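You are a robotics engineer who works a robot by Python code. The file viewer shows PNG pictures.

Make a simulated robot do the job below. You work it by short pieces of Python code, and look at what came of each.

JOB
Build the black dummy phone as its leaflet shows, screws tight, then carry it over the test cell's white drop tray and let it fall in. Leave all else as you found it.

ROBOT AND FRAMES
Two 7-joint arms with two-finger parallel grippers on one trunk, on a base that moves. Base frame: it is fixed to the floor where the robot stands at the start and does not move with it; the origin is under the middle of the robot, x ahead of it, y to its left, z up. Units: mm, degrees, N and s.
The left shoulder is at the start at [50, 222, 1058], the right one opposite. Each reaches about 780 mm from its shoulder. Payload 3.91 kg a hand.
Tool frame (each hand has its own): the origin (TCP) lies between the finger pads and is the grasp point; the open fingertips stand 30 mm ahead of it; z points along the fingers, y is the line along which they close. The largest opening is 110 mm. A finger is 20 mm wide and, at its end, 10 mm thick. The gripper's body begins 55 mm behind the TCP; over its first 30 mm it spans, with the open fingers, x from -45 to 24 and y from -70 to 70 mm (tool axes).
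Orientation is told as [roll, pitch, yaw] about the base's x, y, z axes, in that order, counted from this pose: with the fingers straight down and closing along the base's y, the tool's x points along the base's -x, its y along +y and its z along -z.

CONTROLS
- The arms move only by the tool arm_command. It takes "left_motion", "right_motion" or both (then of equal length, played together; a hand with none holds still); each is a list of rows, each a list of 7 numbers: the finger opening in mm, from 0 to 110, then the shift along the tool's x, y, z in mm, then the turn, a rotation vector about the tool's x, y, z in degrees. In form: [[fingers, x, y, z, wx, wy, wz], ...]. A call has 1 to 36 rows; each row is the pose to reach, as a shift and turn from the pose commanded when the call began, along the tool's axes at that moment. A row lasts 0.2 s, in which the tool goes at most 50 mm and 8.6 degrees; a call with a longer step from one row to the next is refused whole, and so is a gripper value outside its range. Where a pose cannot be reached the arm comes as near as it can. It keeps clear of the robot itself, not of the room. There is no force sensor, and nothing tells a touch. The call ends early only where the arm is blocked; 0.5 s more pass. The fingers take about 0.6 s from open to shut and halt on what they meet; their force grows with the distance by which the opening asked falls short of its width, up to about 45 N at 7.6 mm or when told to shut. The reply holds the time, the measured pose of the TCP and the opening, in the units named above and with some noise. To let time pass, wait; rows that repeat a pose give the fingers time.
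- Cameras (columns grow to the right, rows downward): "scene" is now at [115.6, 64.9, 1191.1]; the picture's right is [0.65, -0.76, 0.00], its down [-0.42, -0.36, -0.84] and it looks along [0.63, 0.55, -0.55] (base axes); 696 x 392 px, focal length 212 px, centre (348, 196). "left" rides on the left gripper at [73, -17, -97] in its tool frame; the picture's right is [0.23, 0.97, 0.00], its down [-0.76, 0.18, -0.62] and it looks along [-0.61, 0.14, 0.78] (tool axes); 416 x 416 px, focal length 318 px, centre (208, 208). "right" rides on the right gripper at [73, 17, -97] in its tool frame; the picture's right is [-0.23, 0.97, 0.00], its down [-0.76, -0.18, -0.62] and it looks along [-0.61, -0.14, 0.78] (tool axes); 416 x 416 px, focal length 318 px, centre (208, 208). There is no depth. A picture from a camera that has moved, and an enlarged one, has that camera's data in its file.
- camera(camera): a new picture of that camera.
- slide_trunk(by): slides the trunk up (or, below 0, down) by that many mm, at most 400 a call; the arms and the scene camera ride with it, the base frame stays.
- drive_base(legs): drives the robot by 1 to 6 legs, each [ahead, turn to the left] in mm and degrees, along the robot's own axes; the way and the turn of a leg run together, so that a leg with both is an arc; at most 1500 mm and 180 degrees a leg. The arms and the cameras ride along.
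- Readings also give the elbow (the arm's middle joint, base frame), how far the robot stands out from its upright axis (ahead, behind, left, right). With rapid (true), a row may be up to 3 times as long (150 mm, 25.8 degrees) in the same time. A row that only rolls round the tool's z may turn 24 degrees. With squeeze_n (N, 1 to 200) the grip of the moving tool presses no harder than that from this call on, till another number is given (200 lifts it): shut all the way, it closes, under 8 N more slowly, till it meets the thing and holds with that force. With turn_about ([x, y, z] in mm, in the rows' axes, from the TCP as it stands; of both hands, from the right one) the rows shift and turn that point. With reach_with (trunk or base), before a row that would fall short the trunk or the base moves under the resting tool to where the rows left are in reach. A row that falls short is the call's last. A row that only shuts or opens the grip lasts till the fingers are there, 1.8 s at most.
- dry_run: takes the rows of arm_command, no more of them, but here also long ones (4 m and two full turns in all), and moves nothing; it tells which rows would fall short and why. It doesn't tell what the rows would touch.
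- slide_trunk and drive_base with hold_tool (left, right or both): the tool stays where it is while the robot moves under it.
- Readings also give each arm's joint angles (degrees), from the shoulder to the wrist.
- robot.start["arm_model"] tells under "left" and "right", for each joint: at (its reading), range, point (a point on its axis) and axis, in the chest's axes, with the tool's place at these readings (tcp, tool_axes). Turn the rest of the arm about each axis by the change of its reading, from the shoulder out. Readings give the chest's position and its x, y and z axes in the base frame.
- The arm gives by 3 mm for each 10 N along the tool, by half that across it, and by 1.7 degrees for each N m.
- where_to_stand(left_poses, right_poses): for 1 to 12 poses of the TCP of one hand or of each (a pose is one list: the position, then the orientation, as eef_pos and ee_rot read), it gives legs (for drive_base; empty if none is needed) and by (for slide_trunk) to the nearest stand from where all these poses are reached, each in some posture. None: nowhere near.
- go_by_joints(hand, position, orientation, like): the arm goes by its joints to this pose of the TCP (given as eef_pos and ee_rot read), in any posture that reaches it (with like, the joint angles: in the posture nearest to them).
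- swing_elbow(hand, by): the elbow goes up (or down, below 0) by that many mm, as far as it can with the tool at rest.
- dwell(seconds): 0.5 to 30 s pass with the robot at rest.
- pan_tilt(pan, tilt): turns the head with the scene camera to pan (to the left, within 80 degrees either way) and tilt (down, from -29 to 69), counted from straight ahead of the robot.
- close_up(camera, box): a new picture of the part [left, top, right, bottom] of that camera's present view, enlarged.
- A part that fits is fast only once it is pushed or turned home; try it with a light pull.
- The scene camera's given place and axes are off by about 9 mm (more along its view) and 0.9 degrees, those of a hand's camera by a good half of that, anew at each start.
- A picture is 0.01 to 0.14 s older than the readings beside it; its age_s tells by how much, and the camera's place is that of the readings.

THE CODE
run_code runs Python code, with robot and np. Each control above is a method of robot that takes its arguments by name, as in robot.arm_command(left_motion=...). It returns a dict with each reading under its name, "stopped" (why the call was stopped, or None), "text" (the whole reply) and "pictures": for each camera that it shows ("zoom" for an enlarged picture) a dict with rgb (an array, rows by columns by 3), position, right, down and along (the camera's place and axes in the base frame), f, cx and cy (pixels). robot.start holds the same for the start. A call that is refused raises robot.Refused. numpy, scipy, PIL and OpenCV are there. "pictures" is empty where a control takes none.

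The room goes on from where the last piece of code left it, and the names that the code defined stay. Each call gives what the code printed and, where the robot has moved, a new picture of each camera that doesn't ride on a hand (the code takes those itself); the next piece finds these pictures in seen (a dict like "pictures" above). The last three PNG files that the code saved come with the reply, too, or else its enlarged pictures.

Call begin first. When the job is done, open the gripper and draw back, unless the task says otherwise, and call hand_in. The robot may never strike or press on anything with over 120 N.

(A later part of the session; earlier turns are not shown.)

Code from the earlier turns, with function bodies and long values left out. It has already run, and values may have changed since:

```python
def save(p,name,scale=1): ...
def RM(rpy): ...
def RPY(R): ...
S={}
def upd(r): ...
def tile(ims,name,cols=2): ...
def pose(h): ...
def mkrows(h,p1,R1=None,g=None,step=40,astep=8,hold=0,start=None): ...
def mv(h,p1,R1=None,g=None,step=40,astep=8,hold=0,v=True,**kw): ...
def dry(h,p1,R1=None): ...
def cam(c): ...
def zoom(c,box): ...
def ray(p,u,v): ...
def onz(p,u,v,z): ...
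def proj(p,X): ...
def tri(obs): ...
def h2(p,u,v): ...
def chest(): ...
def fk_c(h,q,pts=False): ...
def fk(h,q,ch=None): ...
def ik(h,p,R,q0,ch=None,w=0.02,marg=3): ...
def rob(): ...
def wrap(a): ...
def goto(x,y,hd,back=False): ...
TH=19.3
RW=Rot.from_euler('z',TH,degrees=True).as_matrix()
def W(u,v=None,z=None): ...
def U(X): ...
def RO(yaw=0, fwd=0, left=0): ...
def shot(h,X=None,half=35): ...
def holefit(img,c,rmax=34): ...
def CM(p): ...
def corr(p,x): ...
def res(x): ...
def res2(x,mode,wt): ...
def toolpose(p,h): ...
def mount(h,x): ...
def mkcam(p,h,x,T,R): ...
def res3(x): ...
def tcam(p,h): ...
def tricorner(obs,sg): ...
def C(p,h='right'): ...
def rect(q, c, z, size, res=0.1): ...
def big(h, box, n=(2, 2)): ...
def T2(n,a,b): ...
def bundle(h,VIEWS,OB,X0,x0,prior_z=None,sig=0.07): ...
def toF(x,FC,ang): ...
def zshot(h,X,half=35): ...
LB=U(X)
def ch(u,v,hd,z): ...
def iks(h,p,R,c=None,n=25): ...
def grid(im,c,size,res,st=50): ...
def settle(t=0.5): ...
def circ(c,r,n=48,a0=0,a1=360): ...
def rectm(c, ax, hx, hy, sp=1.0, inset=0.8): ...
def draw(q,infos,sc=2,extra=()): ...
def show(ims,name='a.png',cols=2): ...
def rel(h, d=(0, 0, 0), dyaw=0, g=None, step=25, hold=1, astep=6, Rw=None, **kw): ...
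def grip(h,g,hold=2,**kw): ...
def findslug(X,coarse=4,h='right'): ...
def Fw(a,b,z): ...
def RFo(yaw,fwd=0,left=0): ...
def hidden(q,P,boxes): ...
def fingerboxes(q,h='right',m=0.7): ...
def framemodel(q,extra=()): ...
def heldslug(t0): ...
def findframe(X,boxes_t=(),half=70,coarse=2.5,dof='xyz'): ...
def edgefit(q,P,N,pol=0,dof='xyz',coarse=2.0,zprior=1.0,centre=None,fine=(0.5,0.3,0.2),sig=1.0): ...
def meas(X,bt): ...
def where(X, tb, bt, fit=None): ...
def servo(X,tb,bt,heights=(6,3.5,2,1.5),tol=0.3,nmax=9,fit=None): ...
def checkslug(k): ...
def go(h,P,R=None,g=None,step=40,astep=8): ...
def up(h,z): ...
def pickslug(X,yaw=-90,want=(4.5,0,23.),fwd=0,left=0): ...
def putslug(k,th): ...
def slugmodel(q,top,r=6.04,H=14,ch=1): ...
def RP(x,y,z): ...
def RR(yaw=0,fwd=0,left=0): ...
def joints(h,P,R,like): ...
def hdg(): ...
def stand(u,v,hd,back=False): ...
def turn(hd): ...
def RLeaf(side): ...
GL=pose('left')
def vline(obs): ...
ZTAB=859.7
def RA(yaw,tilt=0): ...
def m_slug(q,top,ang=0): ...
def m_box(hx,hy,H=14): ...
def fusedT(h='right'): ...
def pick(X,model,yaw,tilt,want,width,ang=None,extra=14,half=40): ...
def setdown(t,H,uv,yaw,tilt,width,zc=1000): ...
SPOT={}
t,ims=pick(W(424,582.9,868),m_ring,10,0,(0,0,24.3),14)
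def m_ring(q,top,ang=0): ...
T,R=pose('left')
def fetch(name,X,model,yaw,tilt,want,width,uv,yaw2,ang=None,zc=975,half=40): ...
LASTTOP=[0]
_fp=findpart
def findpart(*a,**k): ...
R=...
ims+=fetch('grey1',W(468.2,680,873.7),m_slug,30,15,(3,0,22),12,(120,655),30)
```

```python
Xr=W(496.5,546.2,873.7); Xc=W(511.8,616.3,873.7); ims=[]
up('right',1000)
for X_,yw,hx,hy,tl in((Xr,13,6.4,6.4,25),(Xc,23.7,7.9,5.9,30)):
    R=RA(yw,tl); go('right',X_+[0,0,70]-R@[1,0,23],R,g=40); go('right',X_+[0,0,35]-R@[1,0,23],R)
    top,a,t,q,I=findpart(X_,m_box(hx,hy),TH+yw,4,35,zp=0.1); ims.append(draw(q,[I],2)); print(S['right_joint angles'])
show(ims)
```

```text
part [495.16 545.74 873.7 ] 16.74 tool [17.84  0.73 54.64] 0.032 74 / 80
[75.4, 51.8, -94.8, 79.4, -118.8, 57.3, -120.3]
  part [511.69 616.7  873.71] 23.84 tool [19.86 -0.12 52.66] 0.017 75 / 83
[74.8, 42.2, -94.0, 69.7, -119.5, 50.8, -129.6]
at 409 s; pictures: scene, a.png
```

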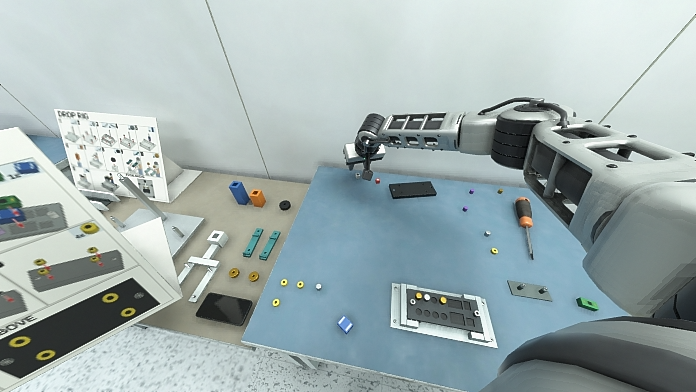

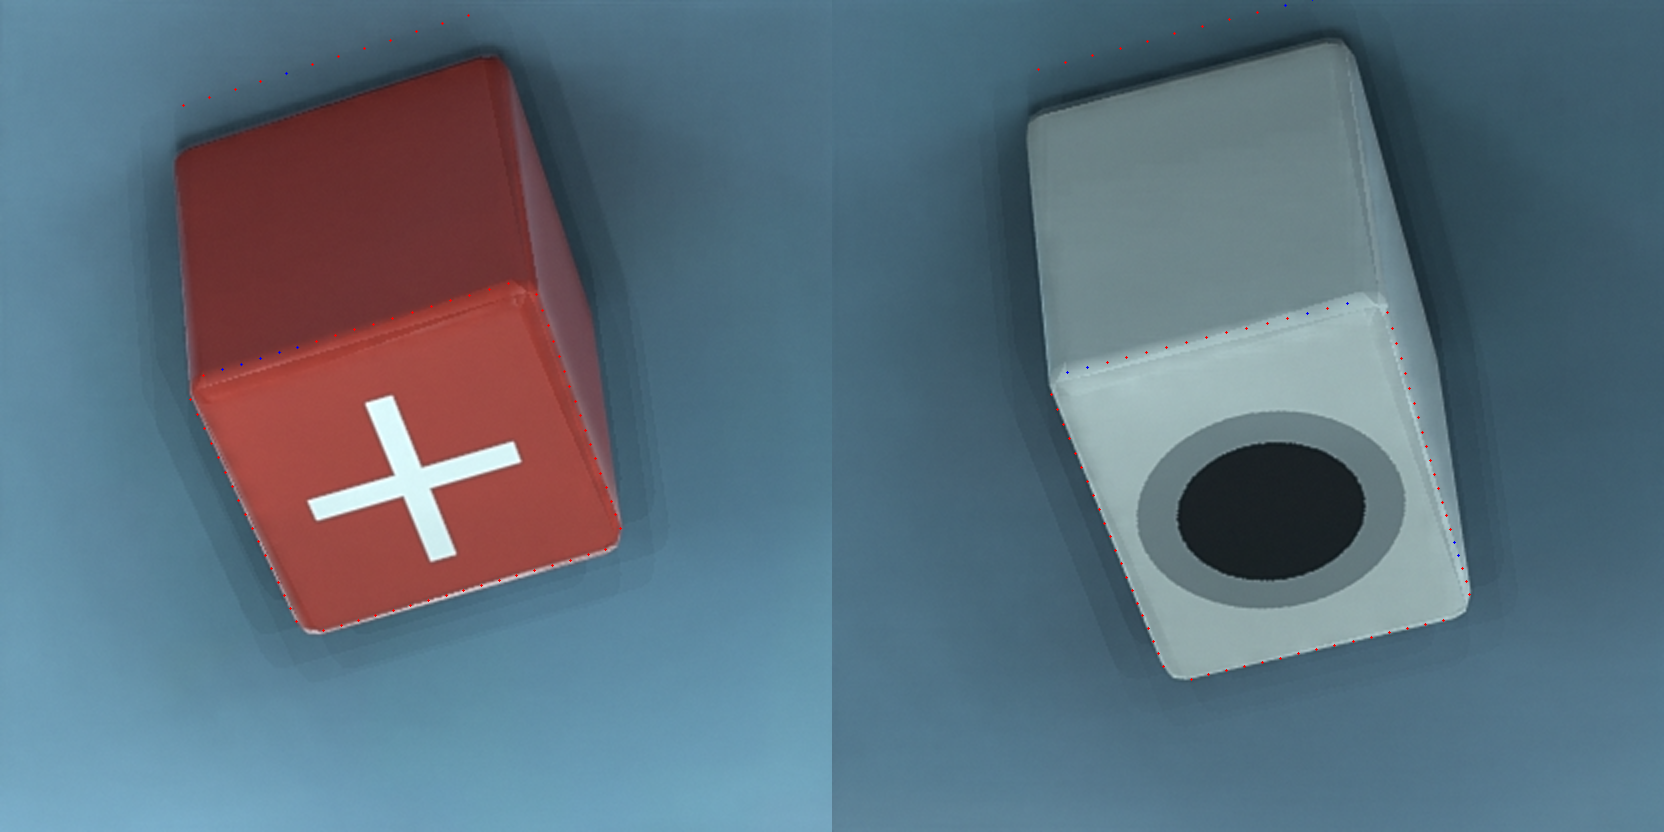

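```python
def m_box(hx,hy,H=13,b=0.5):
    def f(q,top,ang):
        P1,N1=rectm(top-[0,0,b],ang,hx,hy,0.7,1.0); d=q['position']-P1; s=(d*N1).sum(1)/d[:,2]
        P1=P1+(s<-1)[:,None]*(np.array([0,0,b])-b*N1)
        P2,N2=rectm(top-[0,0,H-b],ang,hx,hy,1.0,1.0); d=q['position']-P2; k=(d*N2).sum(1)/np.linalg.norm(d,axis=1)>0.12
        return np.r_[P1,P2[k]],np.r_[N1,N2[k]]
    return f
top,a,t,q,I=findpart(W(512,616.7,872.7),m_box(8,6),TH+23.8,2,35,zp=1); ims=[draw(q,[I],1)]
ims+=fetch('cam',top,m_box(8,6),23.8,30,(1.5,0,23.3),12,(120,615),20,ang=TH+23.8,zc=985)
show(ims,cols=4)
```

```text
part [513.19 617.08 872.72] 23.83 tool [19.04 -0.39 54.29] 0.018 79 / 83
  part [513.01 615.68 872.85] 23.68 tool [15.7  -0.91 47.29] 0.017 78 / 83
  part [513.29 616.38 872.46] 23.66 tool [ 5.23  0.19 30.5 ] 0.018 79 / 83
  part [513.76 615.53 872.25] 23.87 tool [ 2.1  -1.45 24.05] 0.034 80 / 83
opening 10.7 angle in hand 0.40319979938488615
down [ 0.4  -0.38 -0.04]
at 431 s; pictures: scene, a.png
```

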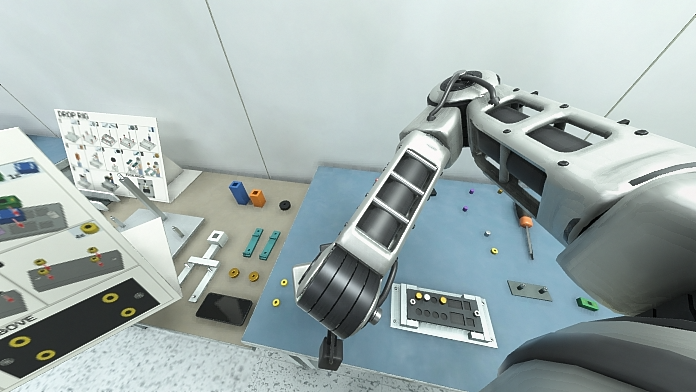

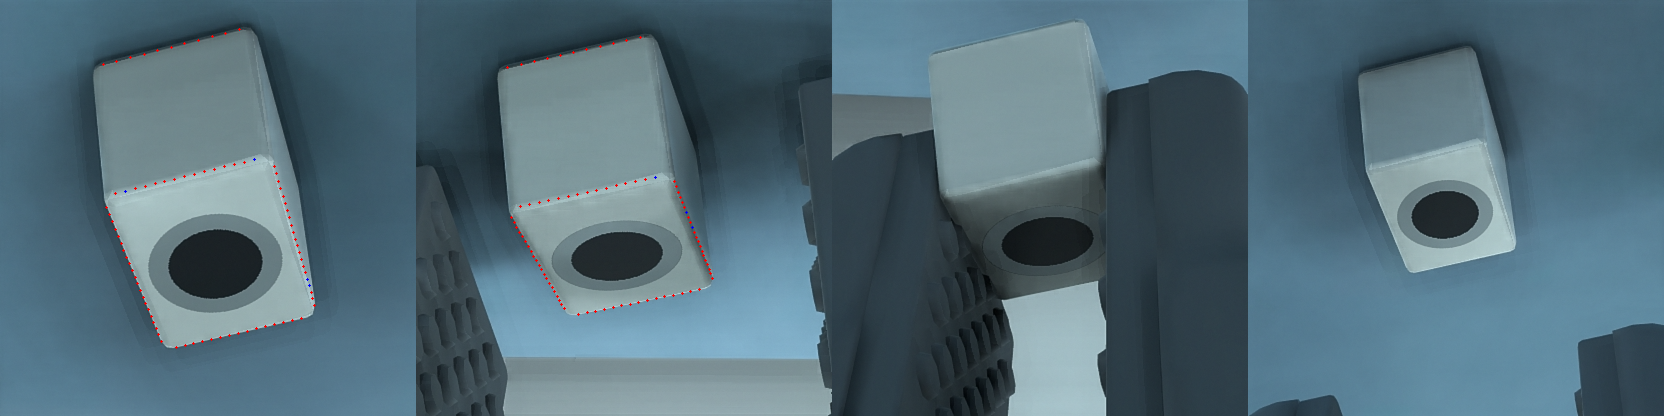

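```python
up('right',1000); go('right',W(330,560,1000),RA(17,25))
ims=fetch('red',W(495.8,546,872.7),m_box(6.5,6.5),16.7,25,(1.5,0,23.3),13,(120,572),15,ang=TH+16.7,zc=985)
go('right',W(300,400,1000),RA(0,0))
ims+=fetch('purA',W(411.5,280.9,873.7),m_slug,0,0,(2,0,22.5),12,(75,695),30)
go('right',W(300,400,1000),RA(0,10))
ims+=fetch('purB',W(491,244.7,873.7),m_slug,-5,20,(3,0,22),12,(75,655),30)
show(ims,cols=3)
```

```text
part [497.23 546.04 871.81] 16.62 tool [13.39 -1.13 49.67] 0.037 74 / 76
  part [497.1  546.11 872.24] 17.14 tool [ 4.14  0.77 33.39] 0.028 76 / 76
  part [497.95 546.45 872.11] 16.74 tool [ 1.8  -0.1  21.48] 0.016 73 / 76
opening 11.8 angle in hand -0.18514088976503018
!! off by 42.8 [155.4  566.58 987.4 ] [89.2, 40.1, -113.0, 143.8, -130.0, 91.5, -53.2]
Traceback (most recent call last):
  File "code62", line 3, in <module>
    ims=fetch('red',W(495.8,546,872.7),m_box(6.5,6.5),16.7,25,(1.5,0,23.3),13,(120,572),15,ang=TH+16.7,zc=985)
  File "code58", line 6, in fetch
    ims+=setdown(t,H,uv,yaw2,tilt,width,zc=zc); SPOT[name]=uv; return ims
         ~~~~~~~^^^^^^^^^^^^^^^^^^^^^^^^^^^^^^
  File "code55", line 35, in setdown
    assert go('right',np.r_[P[:2],zc],R)<6
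           ^^^^^^^^^^^^^^^^^^^^^^^^^^^^^^^
AssertionError
at 448 s; pictures: scene, 921_zoom.png, 925_zoom.png, 930_zoom.png
```

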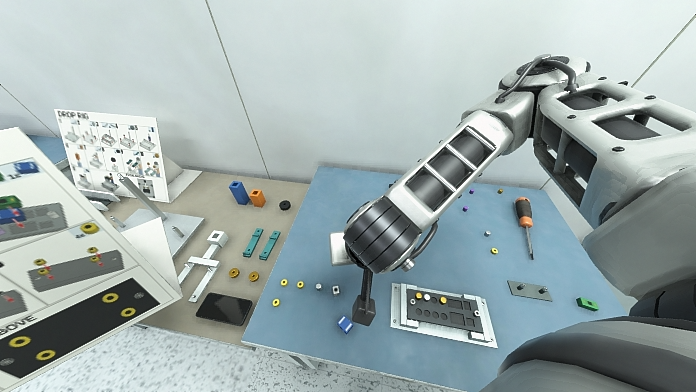

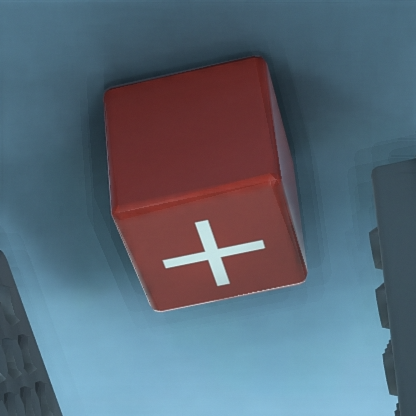

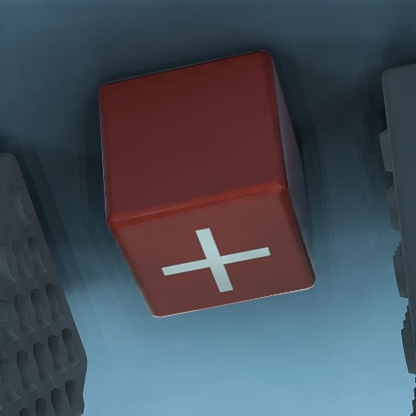

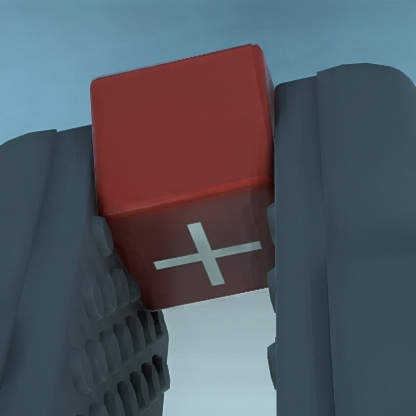

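```python
ims=setdown(np.array([1.8,0,21.5]),12.5,(120,572),-60,25,13,zc=975); SPOT['red']=(120,572)
go('right',W(300,400,1000),RA(0,0))
ims+=fetch('purA',W(411.5,280.9,873.7),m_slug,0,0,(2,0,22.5),12,(75,655),30)
go('right',W(300,400,1000),RA(0,10))
ims+=fetch('purB',W(491,244.7,873.7),m_slug,-5,20,(3,0,22),12,(75,695),-10)
show(ims,cols=4)
```

```text
down [ 0.78  0.64 -0.56]
  part [412.62 281.   873.84] None tool [ 1.38 -0.38 51.3 ] 0.023 63 / 64
  part [411.72 280.59 873.43] None tool [ 3.17  1.56 31.03] 0.035 63 / 64
  part [412.01 282.29 873.71] None tool [ 3.07 -0.55 22.68] 0.037 61 / 64
opening 10.5 angle in hand None
down [1.01 0.08 0.17]
  part [491.45 244.8  874.22] None tool [11.93 -0.79 48.44] 0.029 51 / 64
  part [492.06 245.61 874.35] None tool [ 3.83 -0.16 30.86] 0.072 59 / 64
  part [492.27 244.8  874.85] None tool [ 1.65  0.95 20.49] 0.061 50 / 64
opening 10.2 angle in hand None
down [-0.56 -0.58  0.11]
at 516 s; pictures: scene, a.png
```

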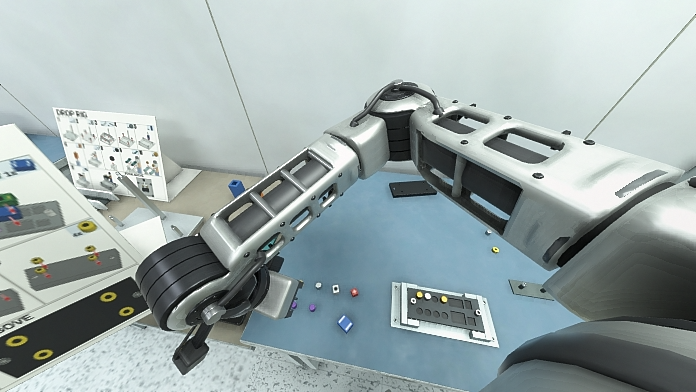

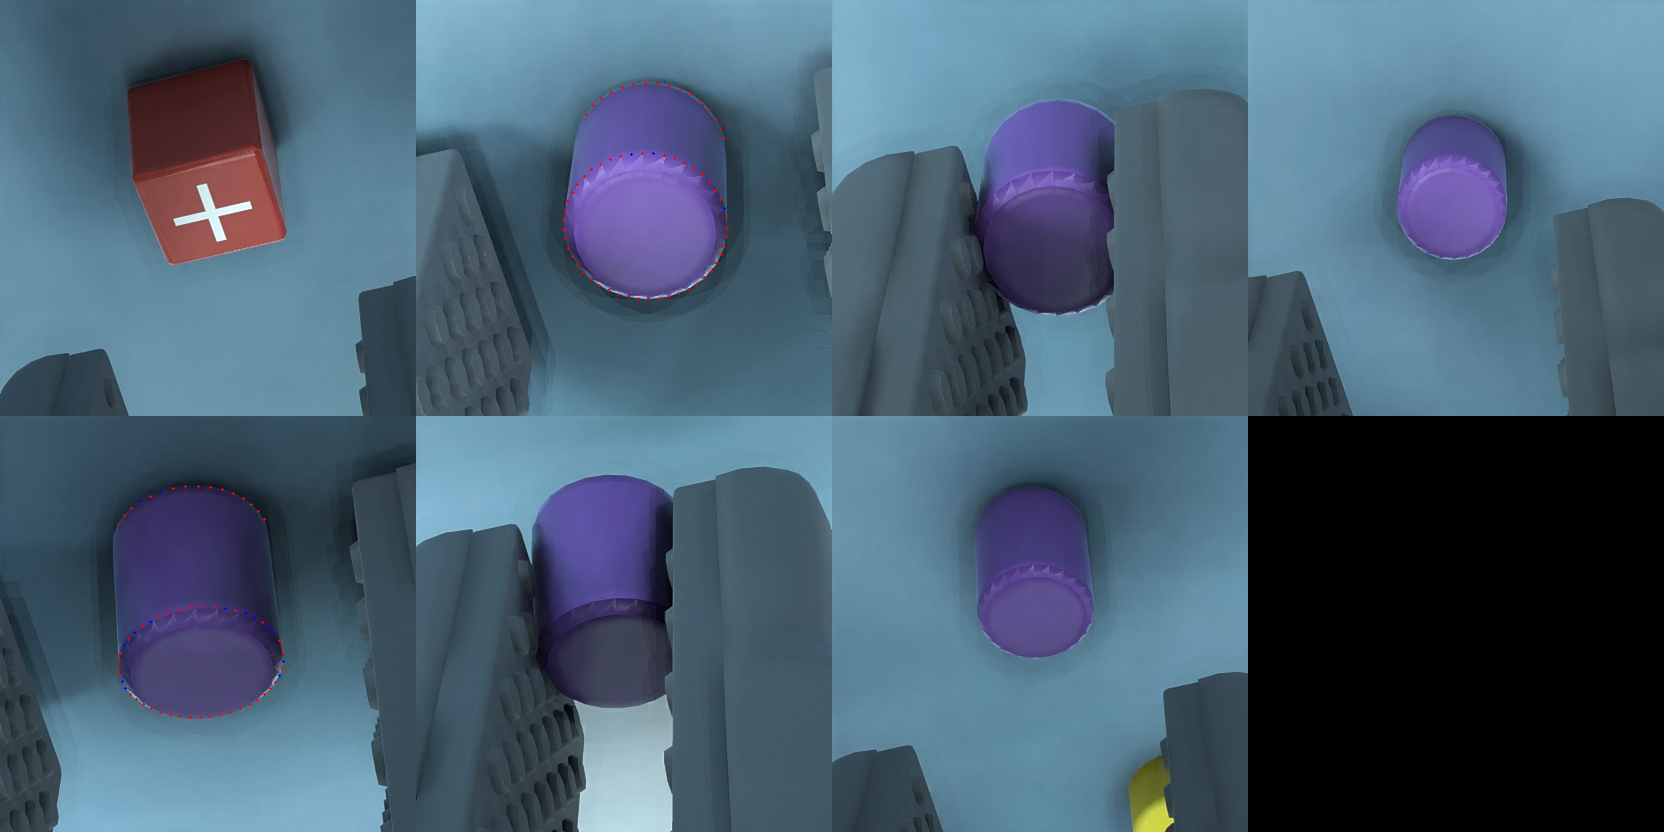

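```python
go('right',W(300,400,1050),RA(-20,0))
go('right',W(380,170,1080),RA(-90,0)); print(S['right_joint angles'])
g1=big('right',[0,0,416,277.33],(3,2)); save(g1,'a.png')
go('right',W(330,150,1080),RA(-10,0)); print(S['right_joint angles'])
g2=big('right',[0,0,416,277.33],(3,2)); save(g2,'b.png')
```

```text
[94.0, 102.8, -86.2, 88.5, -90.9, 97.9, -70.2]
[93.0, 113.6, -83.8, 98.8, -89.7, 98.9, -150.8]
at 526 s; pictures: scene, a.png, b.png
```

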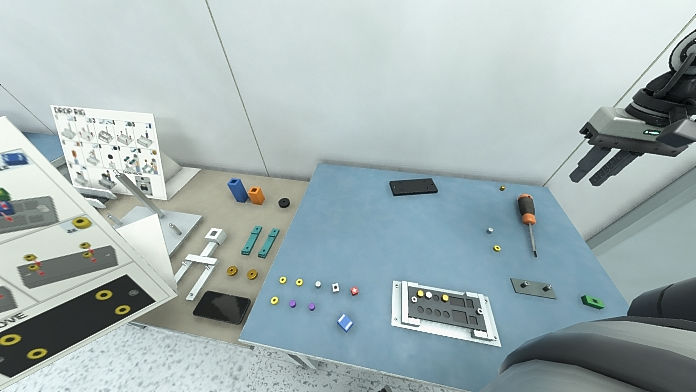

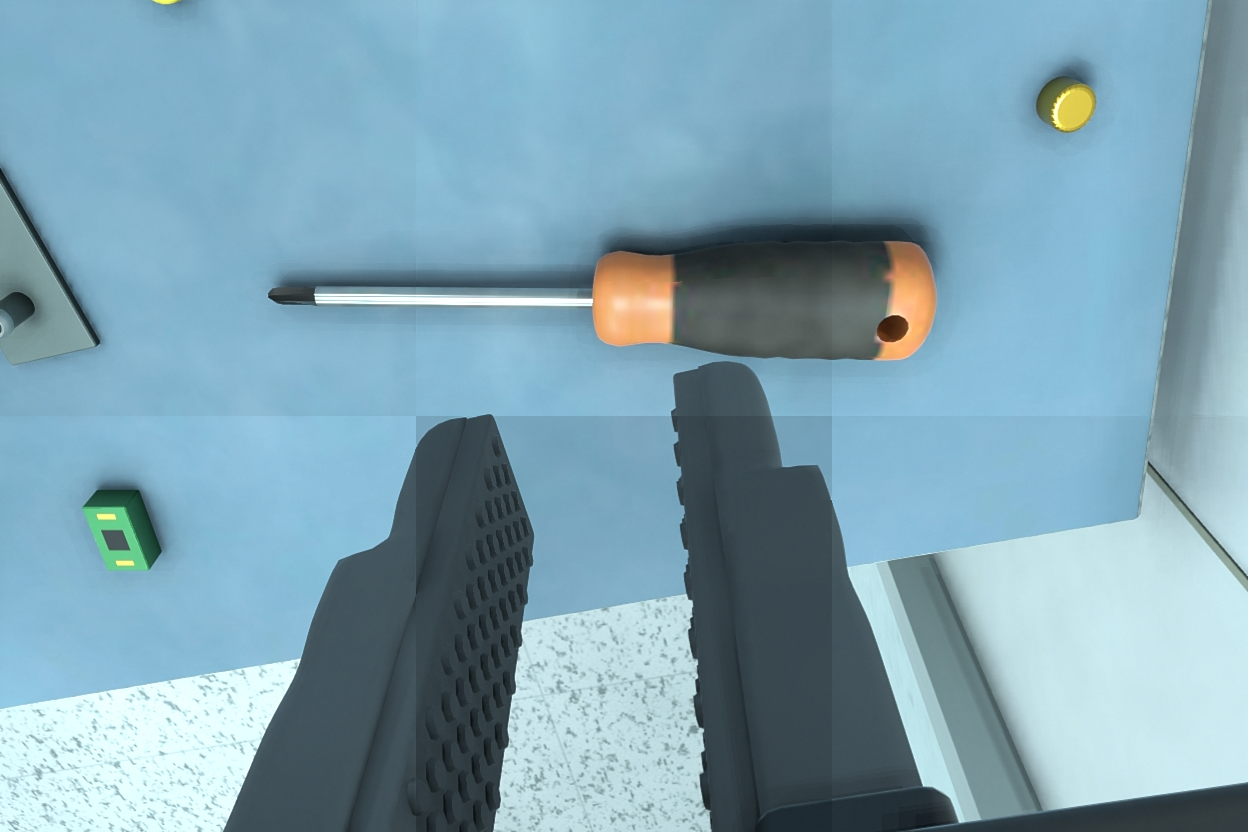

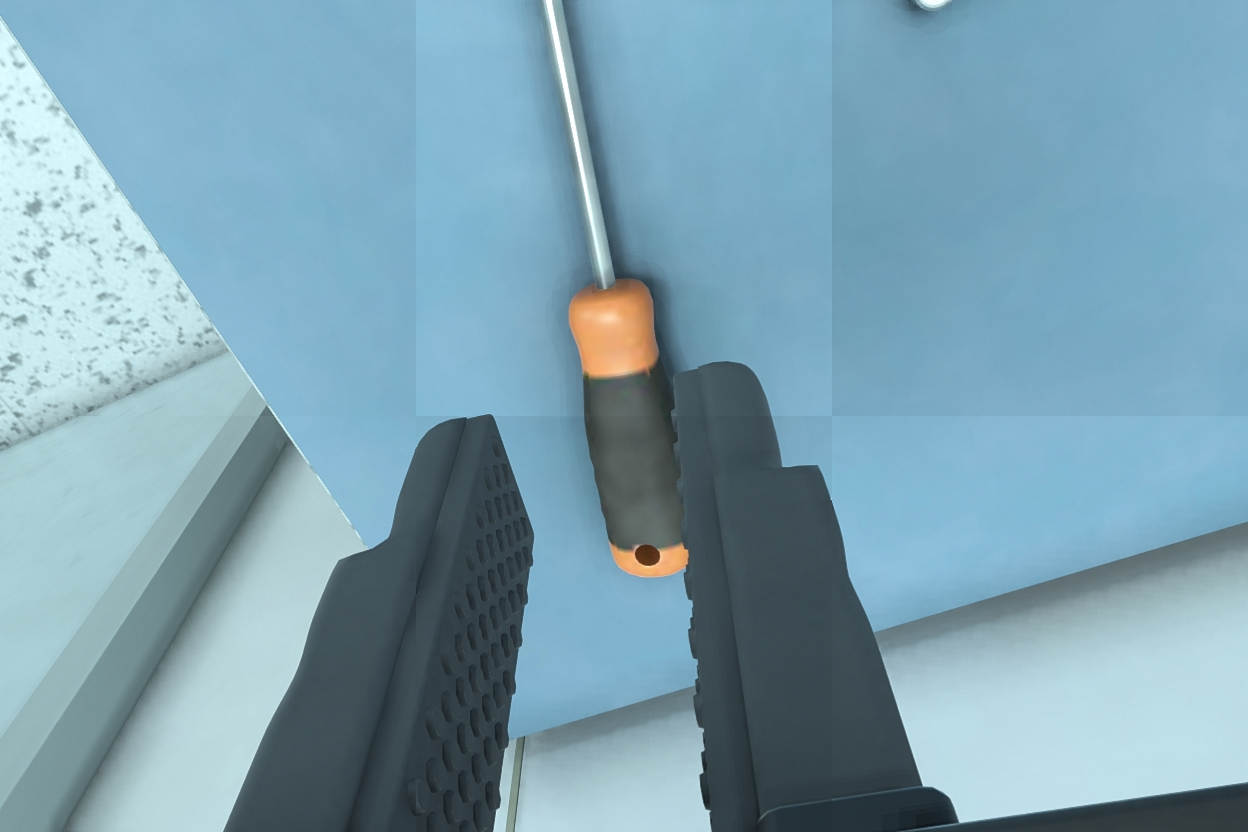

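```python
q1,q2=C(g1),C(g2)
X,e=tri([(q1,892.5,328.5),(q2,647,555)]); print('hole',U(X),e)
X,e=tri([(q1,593,298),(q2,605,281)]); print('neck',U(X),e)
for n,p_,z_ in [('tip',(267,296),872),('tip',(267,296),868),('end',(937,300),875),('w1',(850,241),875),('w2',(850,359),875),('n1',(620,251),874),('n2',(620,346),874),('gold',(1076,105),873.7),('tablecorner',(1139,518),859.7)]:
    print(n,U(onz(q1,*p_,z_)))
Xg=onz(q1,1076,105,873.7)
ims=fetch('gold',Xg,m_slug,-20,25,(2.5,0,22.3),12,(32,695),-15,zc=985)
show(ims,cols=3)
```

```text
hole [452.19 112.34 891.11] [0.46, 0.46]
neck [366.45 133.53 868.92] [0.03, 0.03]
tip [269.36 157.55 872.  ]
tip [267.53 156.52 868.  ]
end [468.5  111.67 875.  ]
w1 [444.38 134.95 875.  ]
w2 [441.34  98.73 875.  ]
n1 [378.29 146.93 874.  ]
n2 [371.61 118.64 874.  ]
gold [506.68 156.57 873.7 ]
tablecorner [542.3    5.78 859.7 ]
  part [506.12 154.13 873.49] None tool [14.8  -0.87 47.95] 0.056 62 / 64
  part [505.9  155.07 875.29] None tool [ 6.14  0.88 29.74] 0.063 61 / 64
  part [506.38 155.72 874.8 ] None tool [ 2.4  -0.82 22.23] 0.061 59 / 64
opening 10.3 angle in hand None
!! off by 310.4 [228.21 462.25 986.8 ] [76.8, 67.9, -96.4, 143.6, -127.5, 98.7, -52.0]
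Traceback (most recent call last):
  File "code65", line 8, in <module>
    ims=fetch('gold',Xg,m_slug,-20,25,(2.5,0,22.3),12,(32,695),-15,zc=985)
  File "code58", line 6, in fetch
    ims+=setdown(t,H,uv,yaw2,tilt,width,zc=zc); SPOT[name]=uv; return ims
         ~~~~~~~^^^^^^^^^^^^^^^^^^^^^^^^^^^^^^
  File "code55", line 35, in setdown
    assert go('right',np.r_[P[:2],zc],R)<6
           ^^^^^^^^^^^^^^^^^^^^^^^^^^^^^^^
AssertionError
at 540 s; pictures: scene, 1073_zoom.png, 1077_zoom.png, 1082_zoom.png
```

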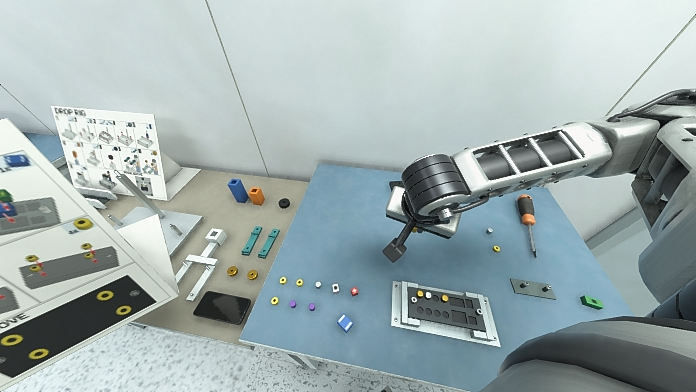

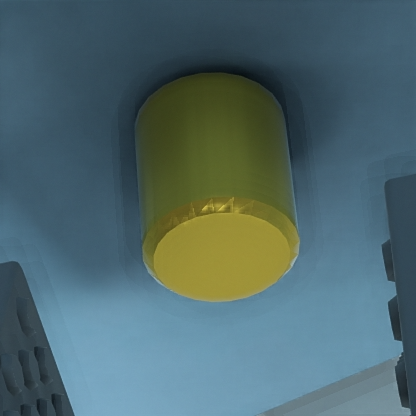

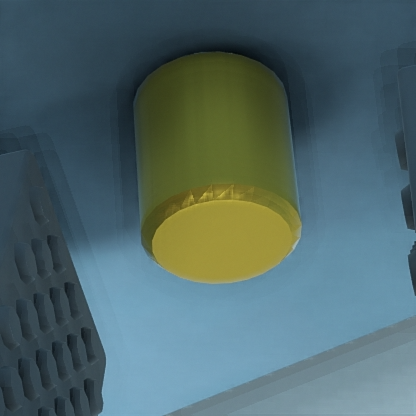

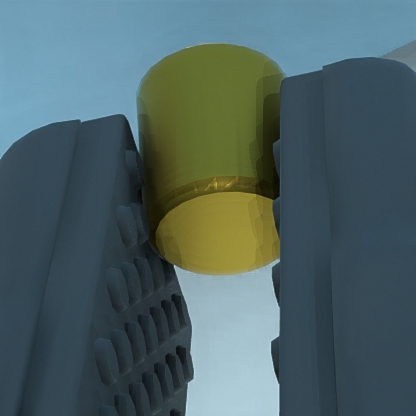

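```python
go('right',W(300,600,985),RA(0,25))
ims=setdown(np.array([2.4,0,22.3]),14.8,(160,655),10,25,12,zc=985); SPOT['gold']=(160,655)
def fetch(name,X,model,yaw,tilt,want,width,uv,yaw2,ang=None,zc=975,half=40,via=(300,560)):
    up('right',zc); go('right',W(*via,zc+15),RA(yaw,tilt))
    t,ims=pick(X,model,yaw,tilt,want,width,ang,half=half); H=LASTTOP[0]-ZTAB
    up('right',zc); go('right',W(*via,zc),RA(yaw,tilt))
    ims+=setdown(t,H,uv,yaw2,tilt,width,zc=zc); SPOT[name]=uv; return ims
ims+=fetch('grey2',W(329,245,873.7),m_slug,-10,0,(2,0,22.5),12,(160,695),10)
ims+=fetch('ring4',W(278.5,240.5,868.3),m_ring,-10,0,(0,0,24.3),14,(160,735),10)
show(ims,cols=4)
```

```text
down [ 1.96 -0.53 -0.24]
  part [329.83 241.77 873.45] None tool [ 0.09 -3.73 52.02] 0.02 63 / 64
  part [329.48 242.4  874.11] None tool [ 2.27 -1.04 31.79] 0.026 64 / 64
  part [329.64 242.46 873.3 ] None tool [ 2.06 -0.33 22.39] 0.03 63 / 64
opening 10.2 angle in hand None
down [-1.09  2.57  0.53]
  part [278.13 240.06 868.91] None tool [ 2.06 -2.13 53.27] 0.019 49 / 49
  part [277.15 240.09 868.48] None tool [-0.45 -0.08 32.04] 0.025 49 / 49
  part [277.73 239.09 868.96] None tool [-0.21 -0.32 25.49] 0.021 49 / 49
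opening 12.4 angle in hand None
down [ 1.12 -1.8   0.93]
at 609 s; pictures: scene, a.png
```

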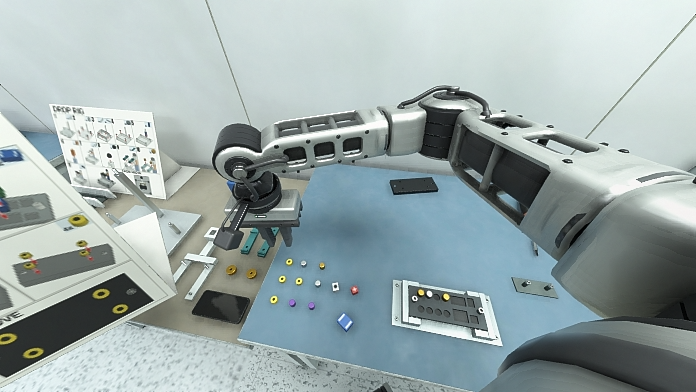

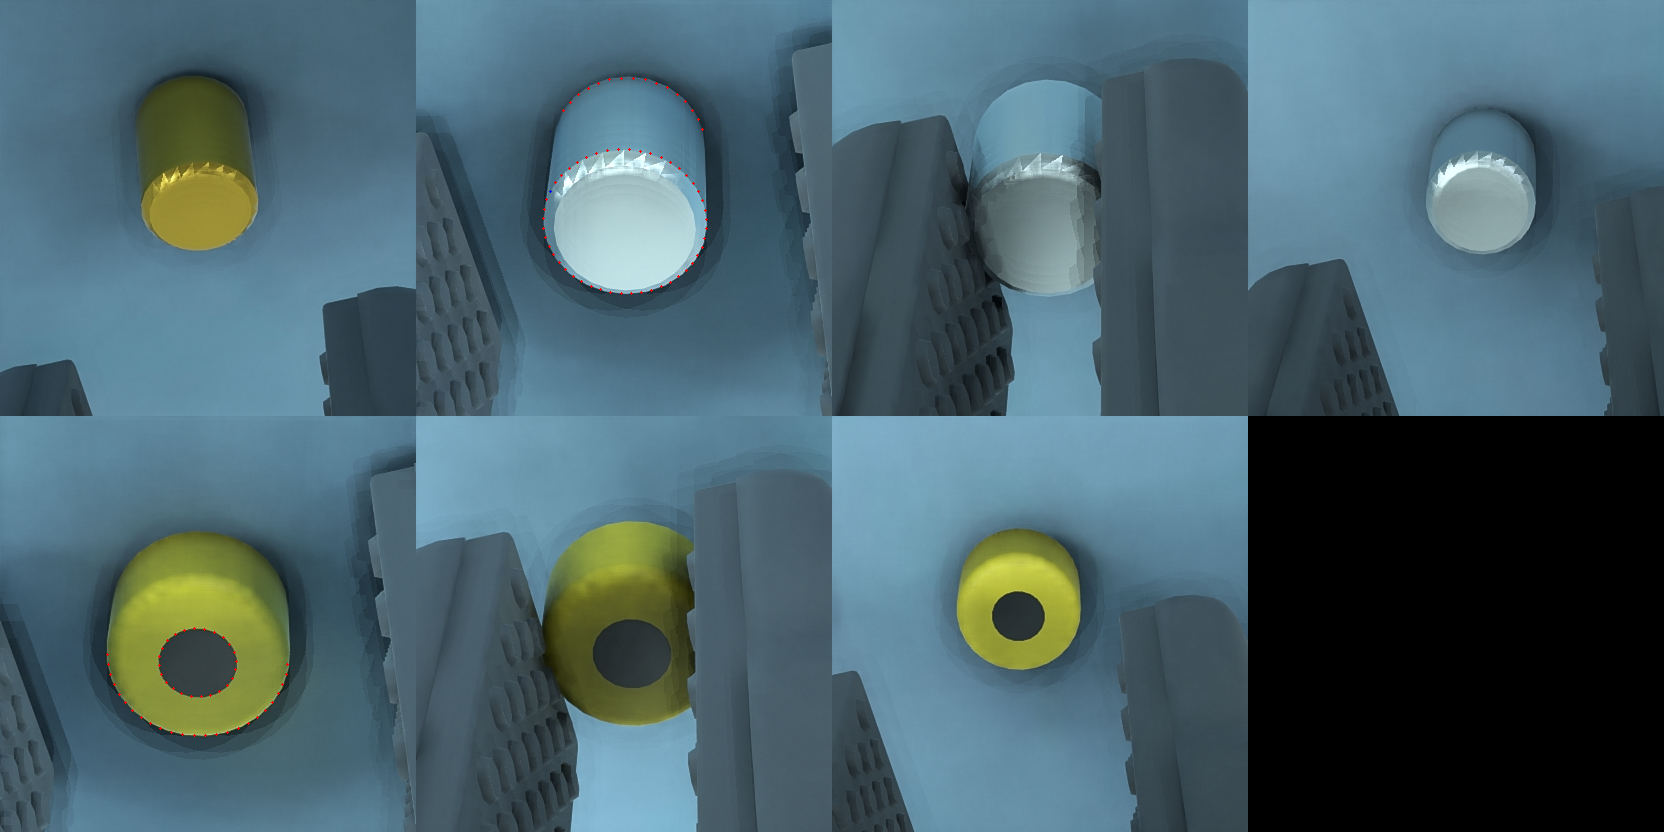

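```python
go('right',W(300,480,1080),RA(0,0),g=72)
T,R=pose('right'); p0=cam('scene'); c=proj(p0,T+[0,0,80]); z_=zoom('scene',[c[0]-110,c[1]-80,c[0]+110,c[1]+60])
E=[np.array([T+R@[x,y,zz] for y in range(-70,71,10)]) for x,zz in((24,-55),(24,-85),(0,30))]
show([draw(z_,[],2,E)])
```

```text
at 612 s; pictures: scene, a.png
```

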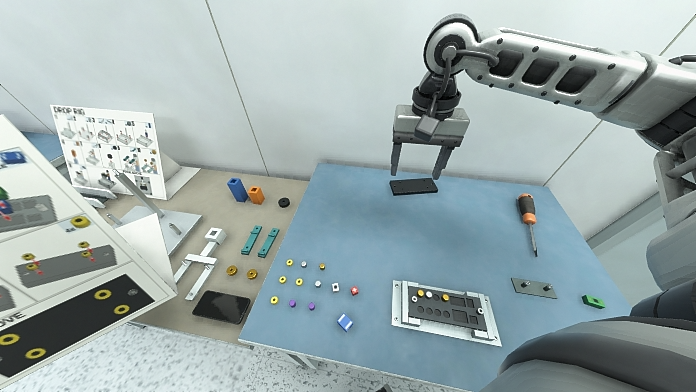

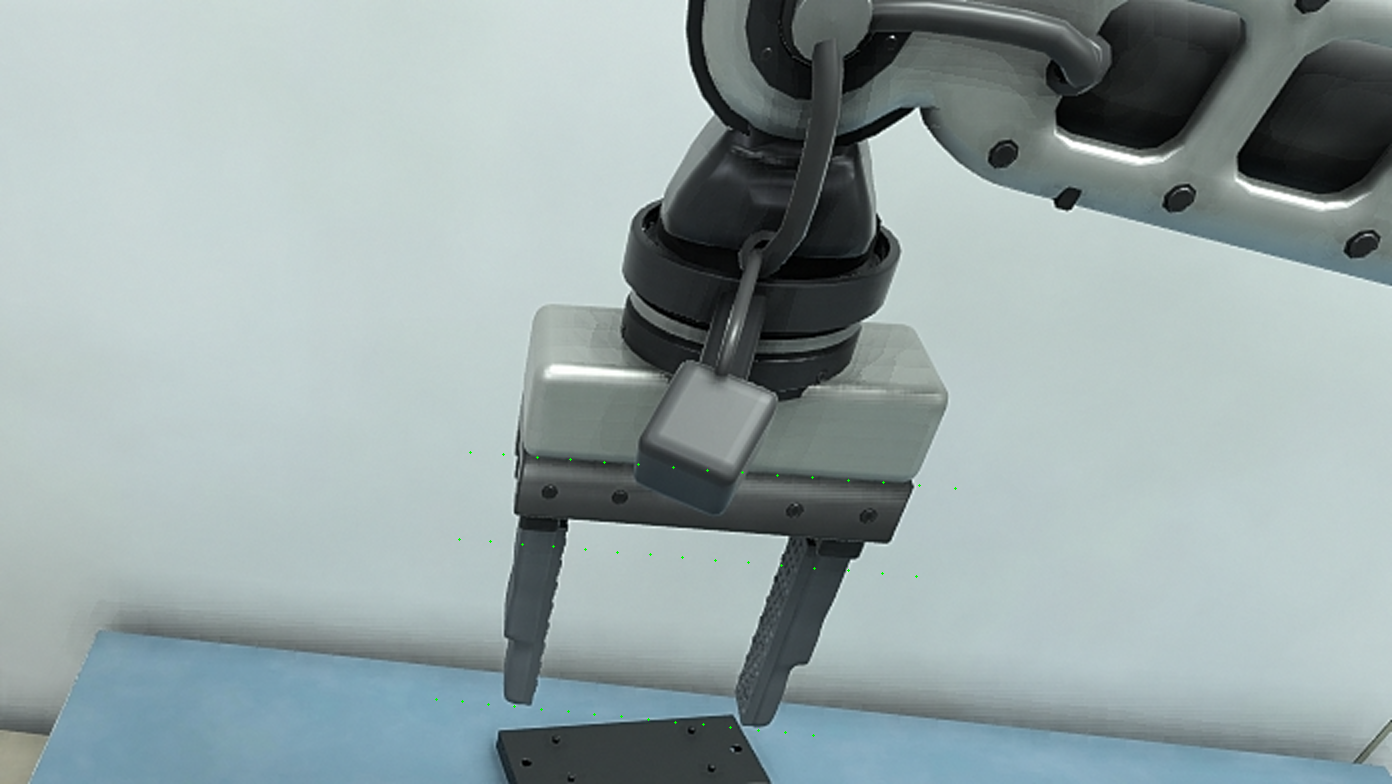

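```python
def m_cover(q,top,ang):
    P1,N1=rectm(top,ang,69.9,28.85,1.5,2); d=q['position']-P1; k=(d*N1).sum(1)/d[:,2]<0.05
    Ps=[P1[k]];Ns=[N1[k]]; a=np.radians(ang); ex=np.array([np.cos(a),np.sin(a),0])
    P2,N2=rectm(top-[0,0,12.5],ang,69.9,28.85,1.5,2); d=q['position']-P2; k=(d*N2).sum(1)/d[:,2]>0.1; Ps.append(P2[k]);Ns.append(N2[k])
    for s_ in(-1,1):
        P,N=circ(top+ex*61.2*s_,2.75,24); Ps.append(P);Ns.append(N)
    P,N=np.concatenate(Ps),np.concatenate(Ns); a=proj(q,P); k=(a>6).all(1)&(a<410).all(1); return P[k],N[k]
Xv=W(470.6,433,872.7); R=RA(-75.4)
go('right',W(400,433,1000),R); go('right',Xv+[0,0,60]-R@[0,0,22],R)
top,a,t,q,I=findpart(Xv,m_cover,TH-75.4,3,170,zp=1); print(S['right_joint angles'])
p=big('right',[70,0,346,276],(2,2)); qq=C(p); show([draw(q,[I],2),draw(qq,[],1,[m_cover(q,top,a)[0]])])
```

```text
part [470.36 434.37 873.67] -75.4 tool [-0.8  -0.03 79.98] 0.073 208 / 215
[75.4, 60.4, -84.3, 71.0, -94.3, 80.9, -59.9]
at 616 s; pictures: scene, a.png
```

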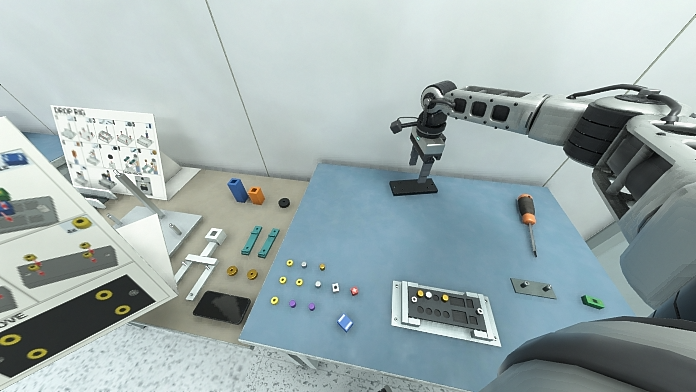

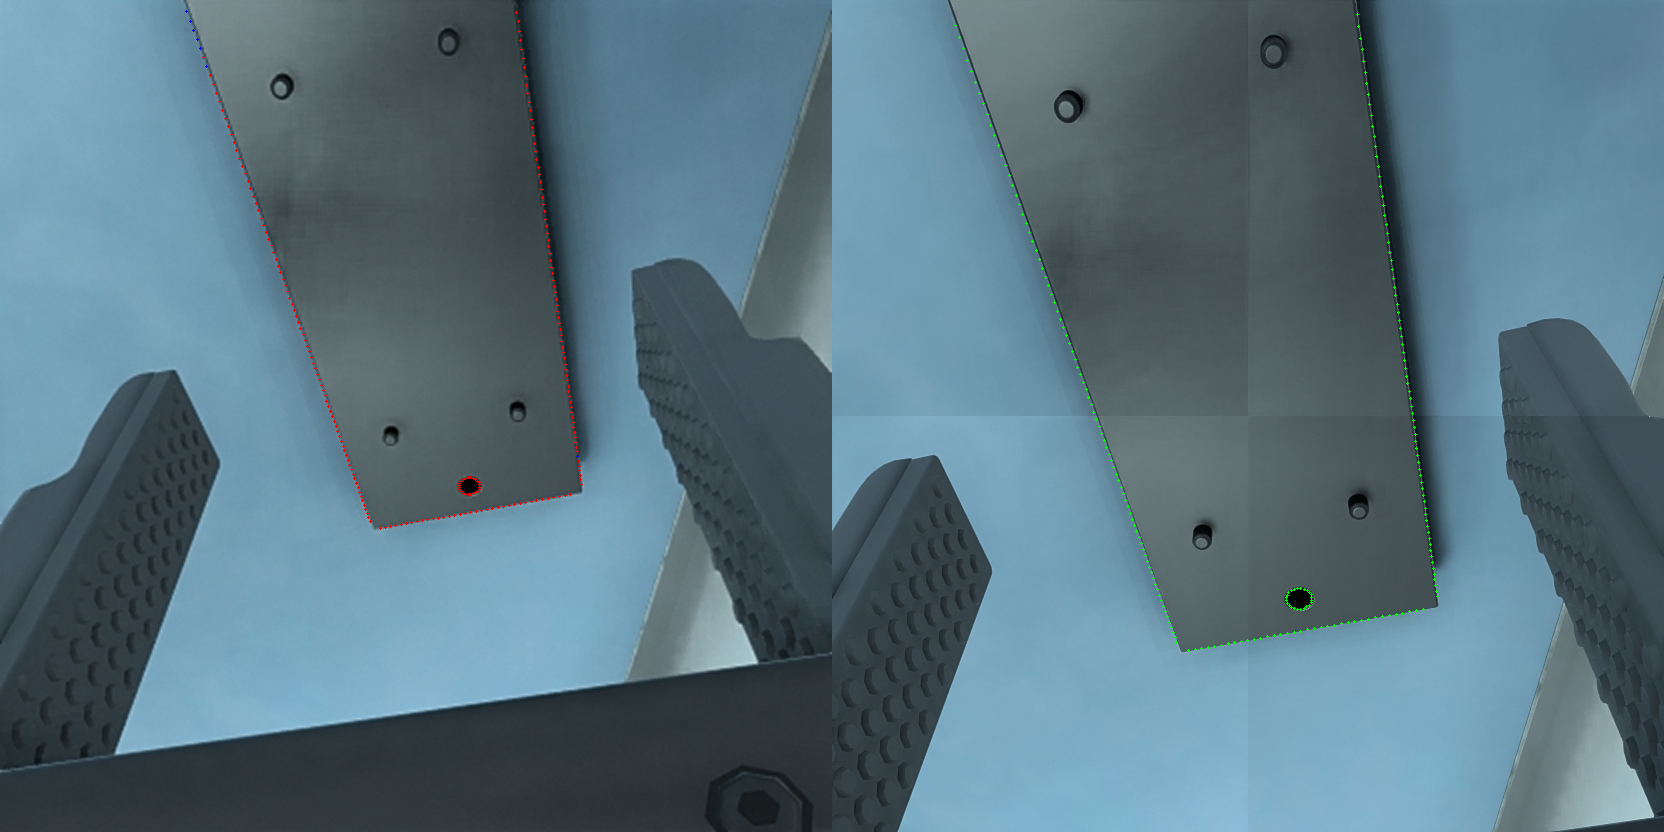

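```python
def m_cover(q,top,ang):
    P1,N1=rectm(top,ang,70,29,1.5,2); d=q['position']-P1; k=(d*N1).sum(1)/d[:,2]<0.05
    Ps=[P1[k]];Ns=[N1[k]]; a=np.radians(ang); ex=np.array([np.cos(a),np.sin(a),0])
    P2,N2=rectm(top-[0,0,12.5],ang,70,29,1.5,2); d=q['position']-P2; k=(d*N2).sum(1)/d[:,2]>0.1; Ps.append(P2[k]);Ns.append(N2[k])
    for s_ in(-1,1):
        P,N=circ(top+ex*61.1*s_,2.9,24); Ps.append(P);Ns.append(N)
    P,N=np.concatenate(Ps),np.concatenate(Ns); a=proj(q,P); k=(a>6).all(1)&(a<410).all(1); return P[k],N[k]
t,ims=pick(W(470.4,433.6,872.7),m_cover,-75.4,0,(0,0,22),58,ang=TH-75.4,extra=10,half=170); H=LASTTOP[0]-ZTAB
go('right',W(420,420,960),RA(-75.4),step=20)
ims+=setdown(t,H,(310,212),-10,0,58,zc=960); SPOT['cover']=(310,212); show(ims,cols=3)
```

```text
part [470.61 433.83 874.45] -75.34 tool [ 1.63  0.36 48.35] 0.071 208 / 216
  part [470.04 433.17 873.59] -75.36 tool [-0.16 -0.24 31.95] 0.082 178 / 183
  part [384.09 763.69 873.59] -75.43 tool [339.7   -0.79  21.46] 9.0 0 / 151
opening 57.1 angle in hand -0.018189968772183818
Traceback (most recent call last):
  File "code69", line 9, in <module>
    t,ims=pick(W(470.4,433.6,872.7),m_cover,-75.4,0,(0,0,22),58,ang=TH-75.4,extra=10,half=170); H=LASTTOP[0]-ZTAB
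          ~~~~^^^^^^^^^^^^^^^^^^^^^^^^^^^^^^^^^^^^^^^^^^^^^^^^^^^^^^^^^^^^^^^^^^^^^^^^^^^^^^^^
  File "code55", line 31, in pick
    T,R=pose('right'); ims.append(zshot('right',T+R@(t+[0,0,4]),half)['rgb']); t[1]=0
                                  ~~~~~~~~~~~~~~~~~~~~~~~~~~~~~~~~~~~^^^^^^^
TypeError: 'NoneType' object is not subscriptable
at 624 s; pictures: scene, 1226_zoom.png, 1230_zoom.png, 1234_zoom.png
```

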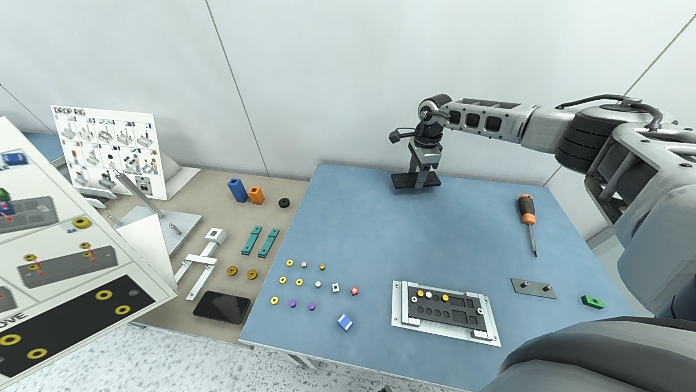

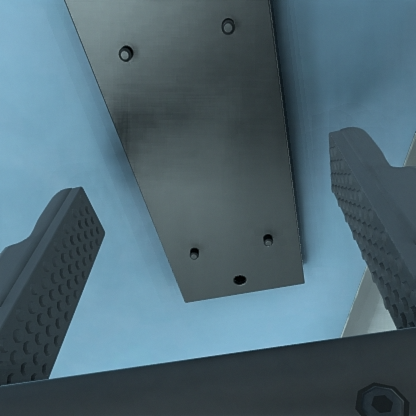

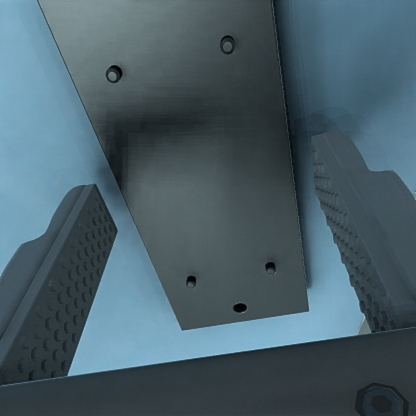

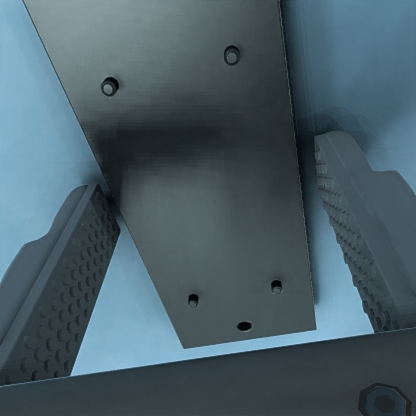

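```python
print(S['right_opening'],U(fusedT())); ims=[shot('right')['rgb']]
go('right',W(420,420,960),RA(-75.4),step=20)
ims+=setdown(np.array([0,0,21.5]),13.9,(310,212),-10,0,58,zc=960); SPOT['cover']=(310,212); ims.append(shot('right')['rgb']); show(ims,cols=3)
```

```text
57.1 [470.08 434.05 925.75]
down [-0.03  0.49  0.41]
at 637 s; pictures: scene, a.png
```

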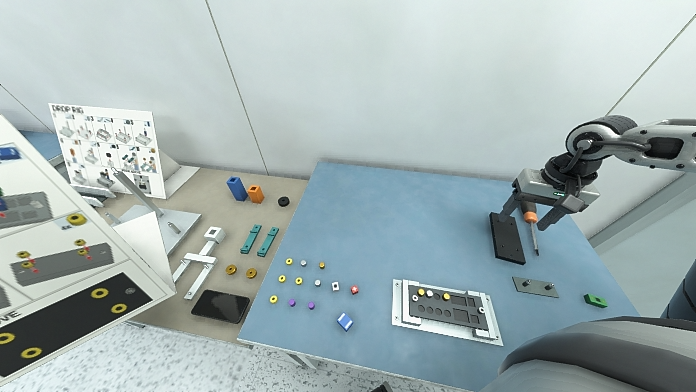

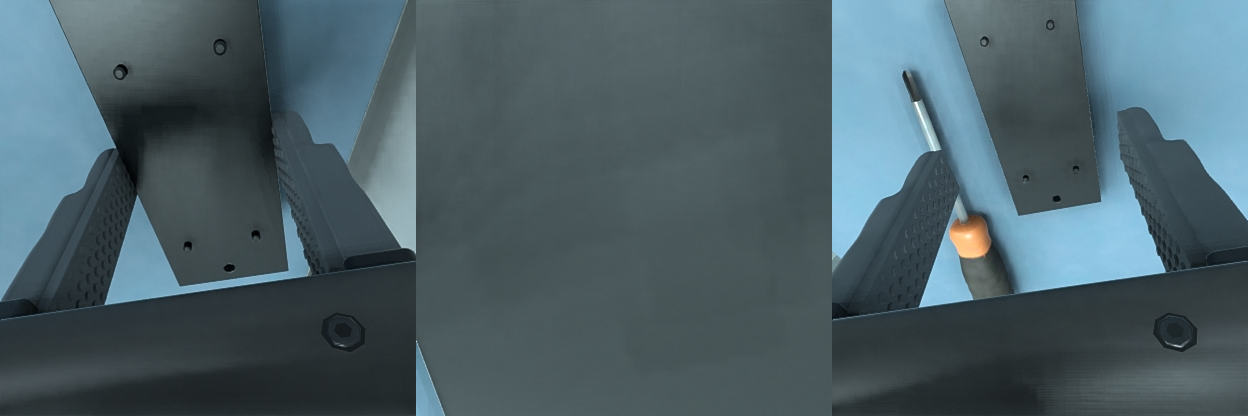

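```python
up('right',1100); go('right',RP(330,-250,1230),RR(-60),g=40); print(S['trunk travel left (down, up)'],S['chest position'])
T,R=pose('left'); go('left',T-RW@[-60,60,0],R,step=20)
turn(12); turn(-11.6); upd(robot.pan_tilt(pan=0,tilt=45))
print(U(S['left_eef_pos'])); go('left',GL[0]+[0,0,60],GL[1],step=20,astep=2); go('left',GL[0]+[0,0,20],GL[1],step=10)
z1=zoom('scene',[165,120,445,330]); LE=[np.array([W(LB[0]+0.0175*t,LB[1]+t,LB[2]+20) for t in range(0,421,20)])]
show([draw(z1,[],2,LE)])
```

```text
[-465.0, 17.0] [151.7, 403.5, 1221.5]
[-183.04  520.55 1224.6 ] 12.1
[-182.98  520.42 1224.6 ] -11.5
[ 312.96  738.46 1225.7 ]
at 657 s; pictures: scene, a.png
```

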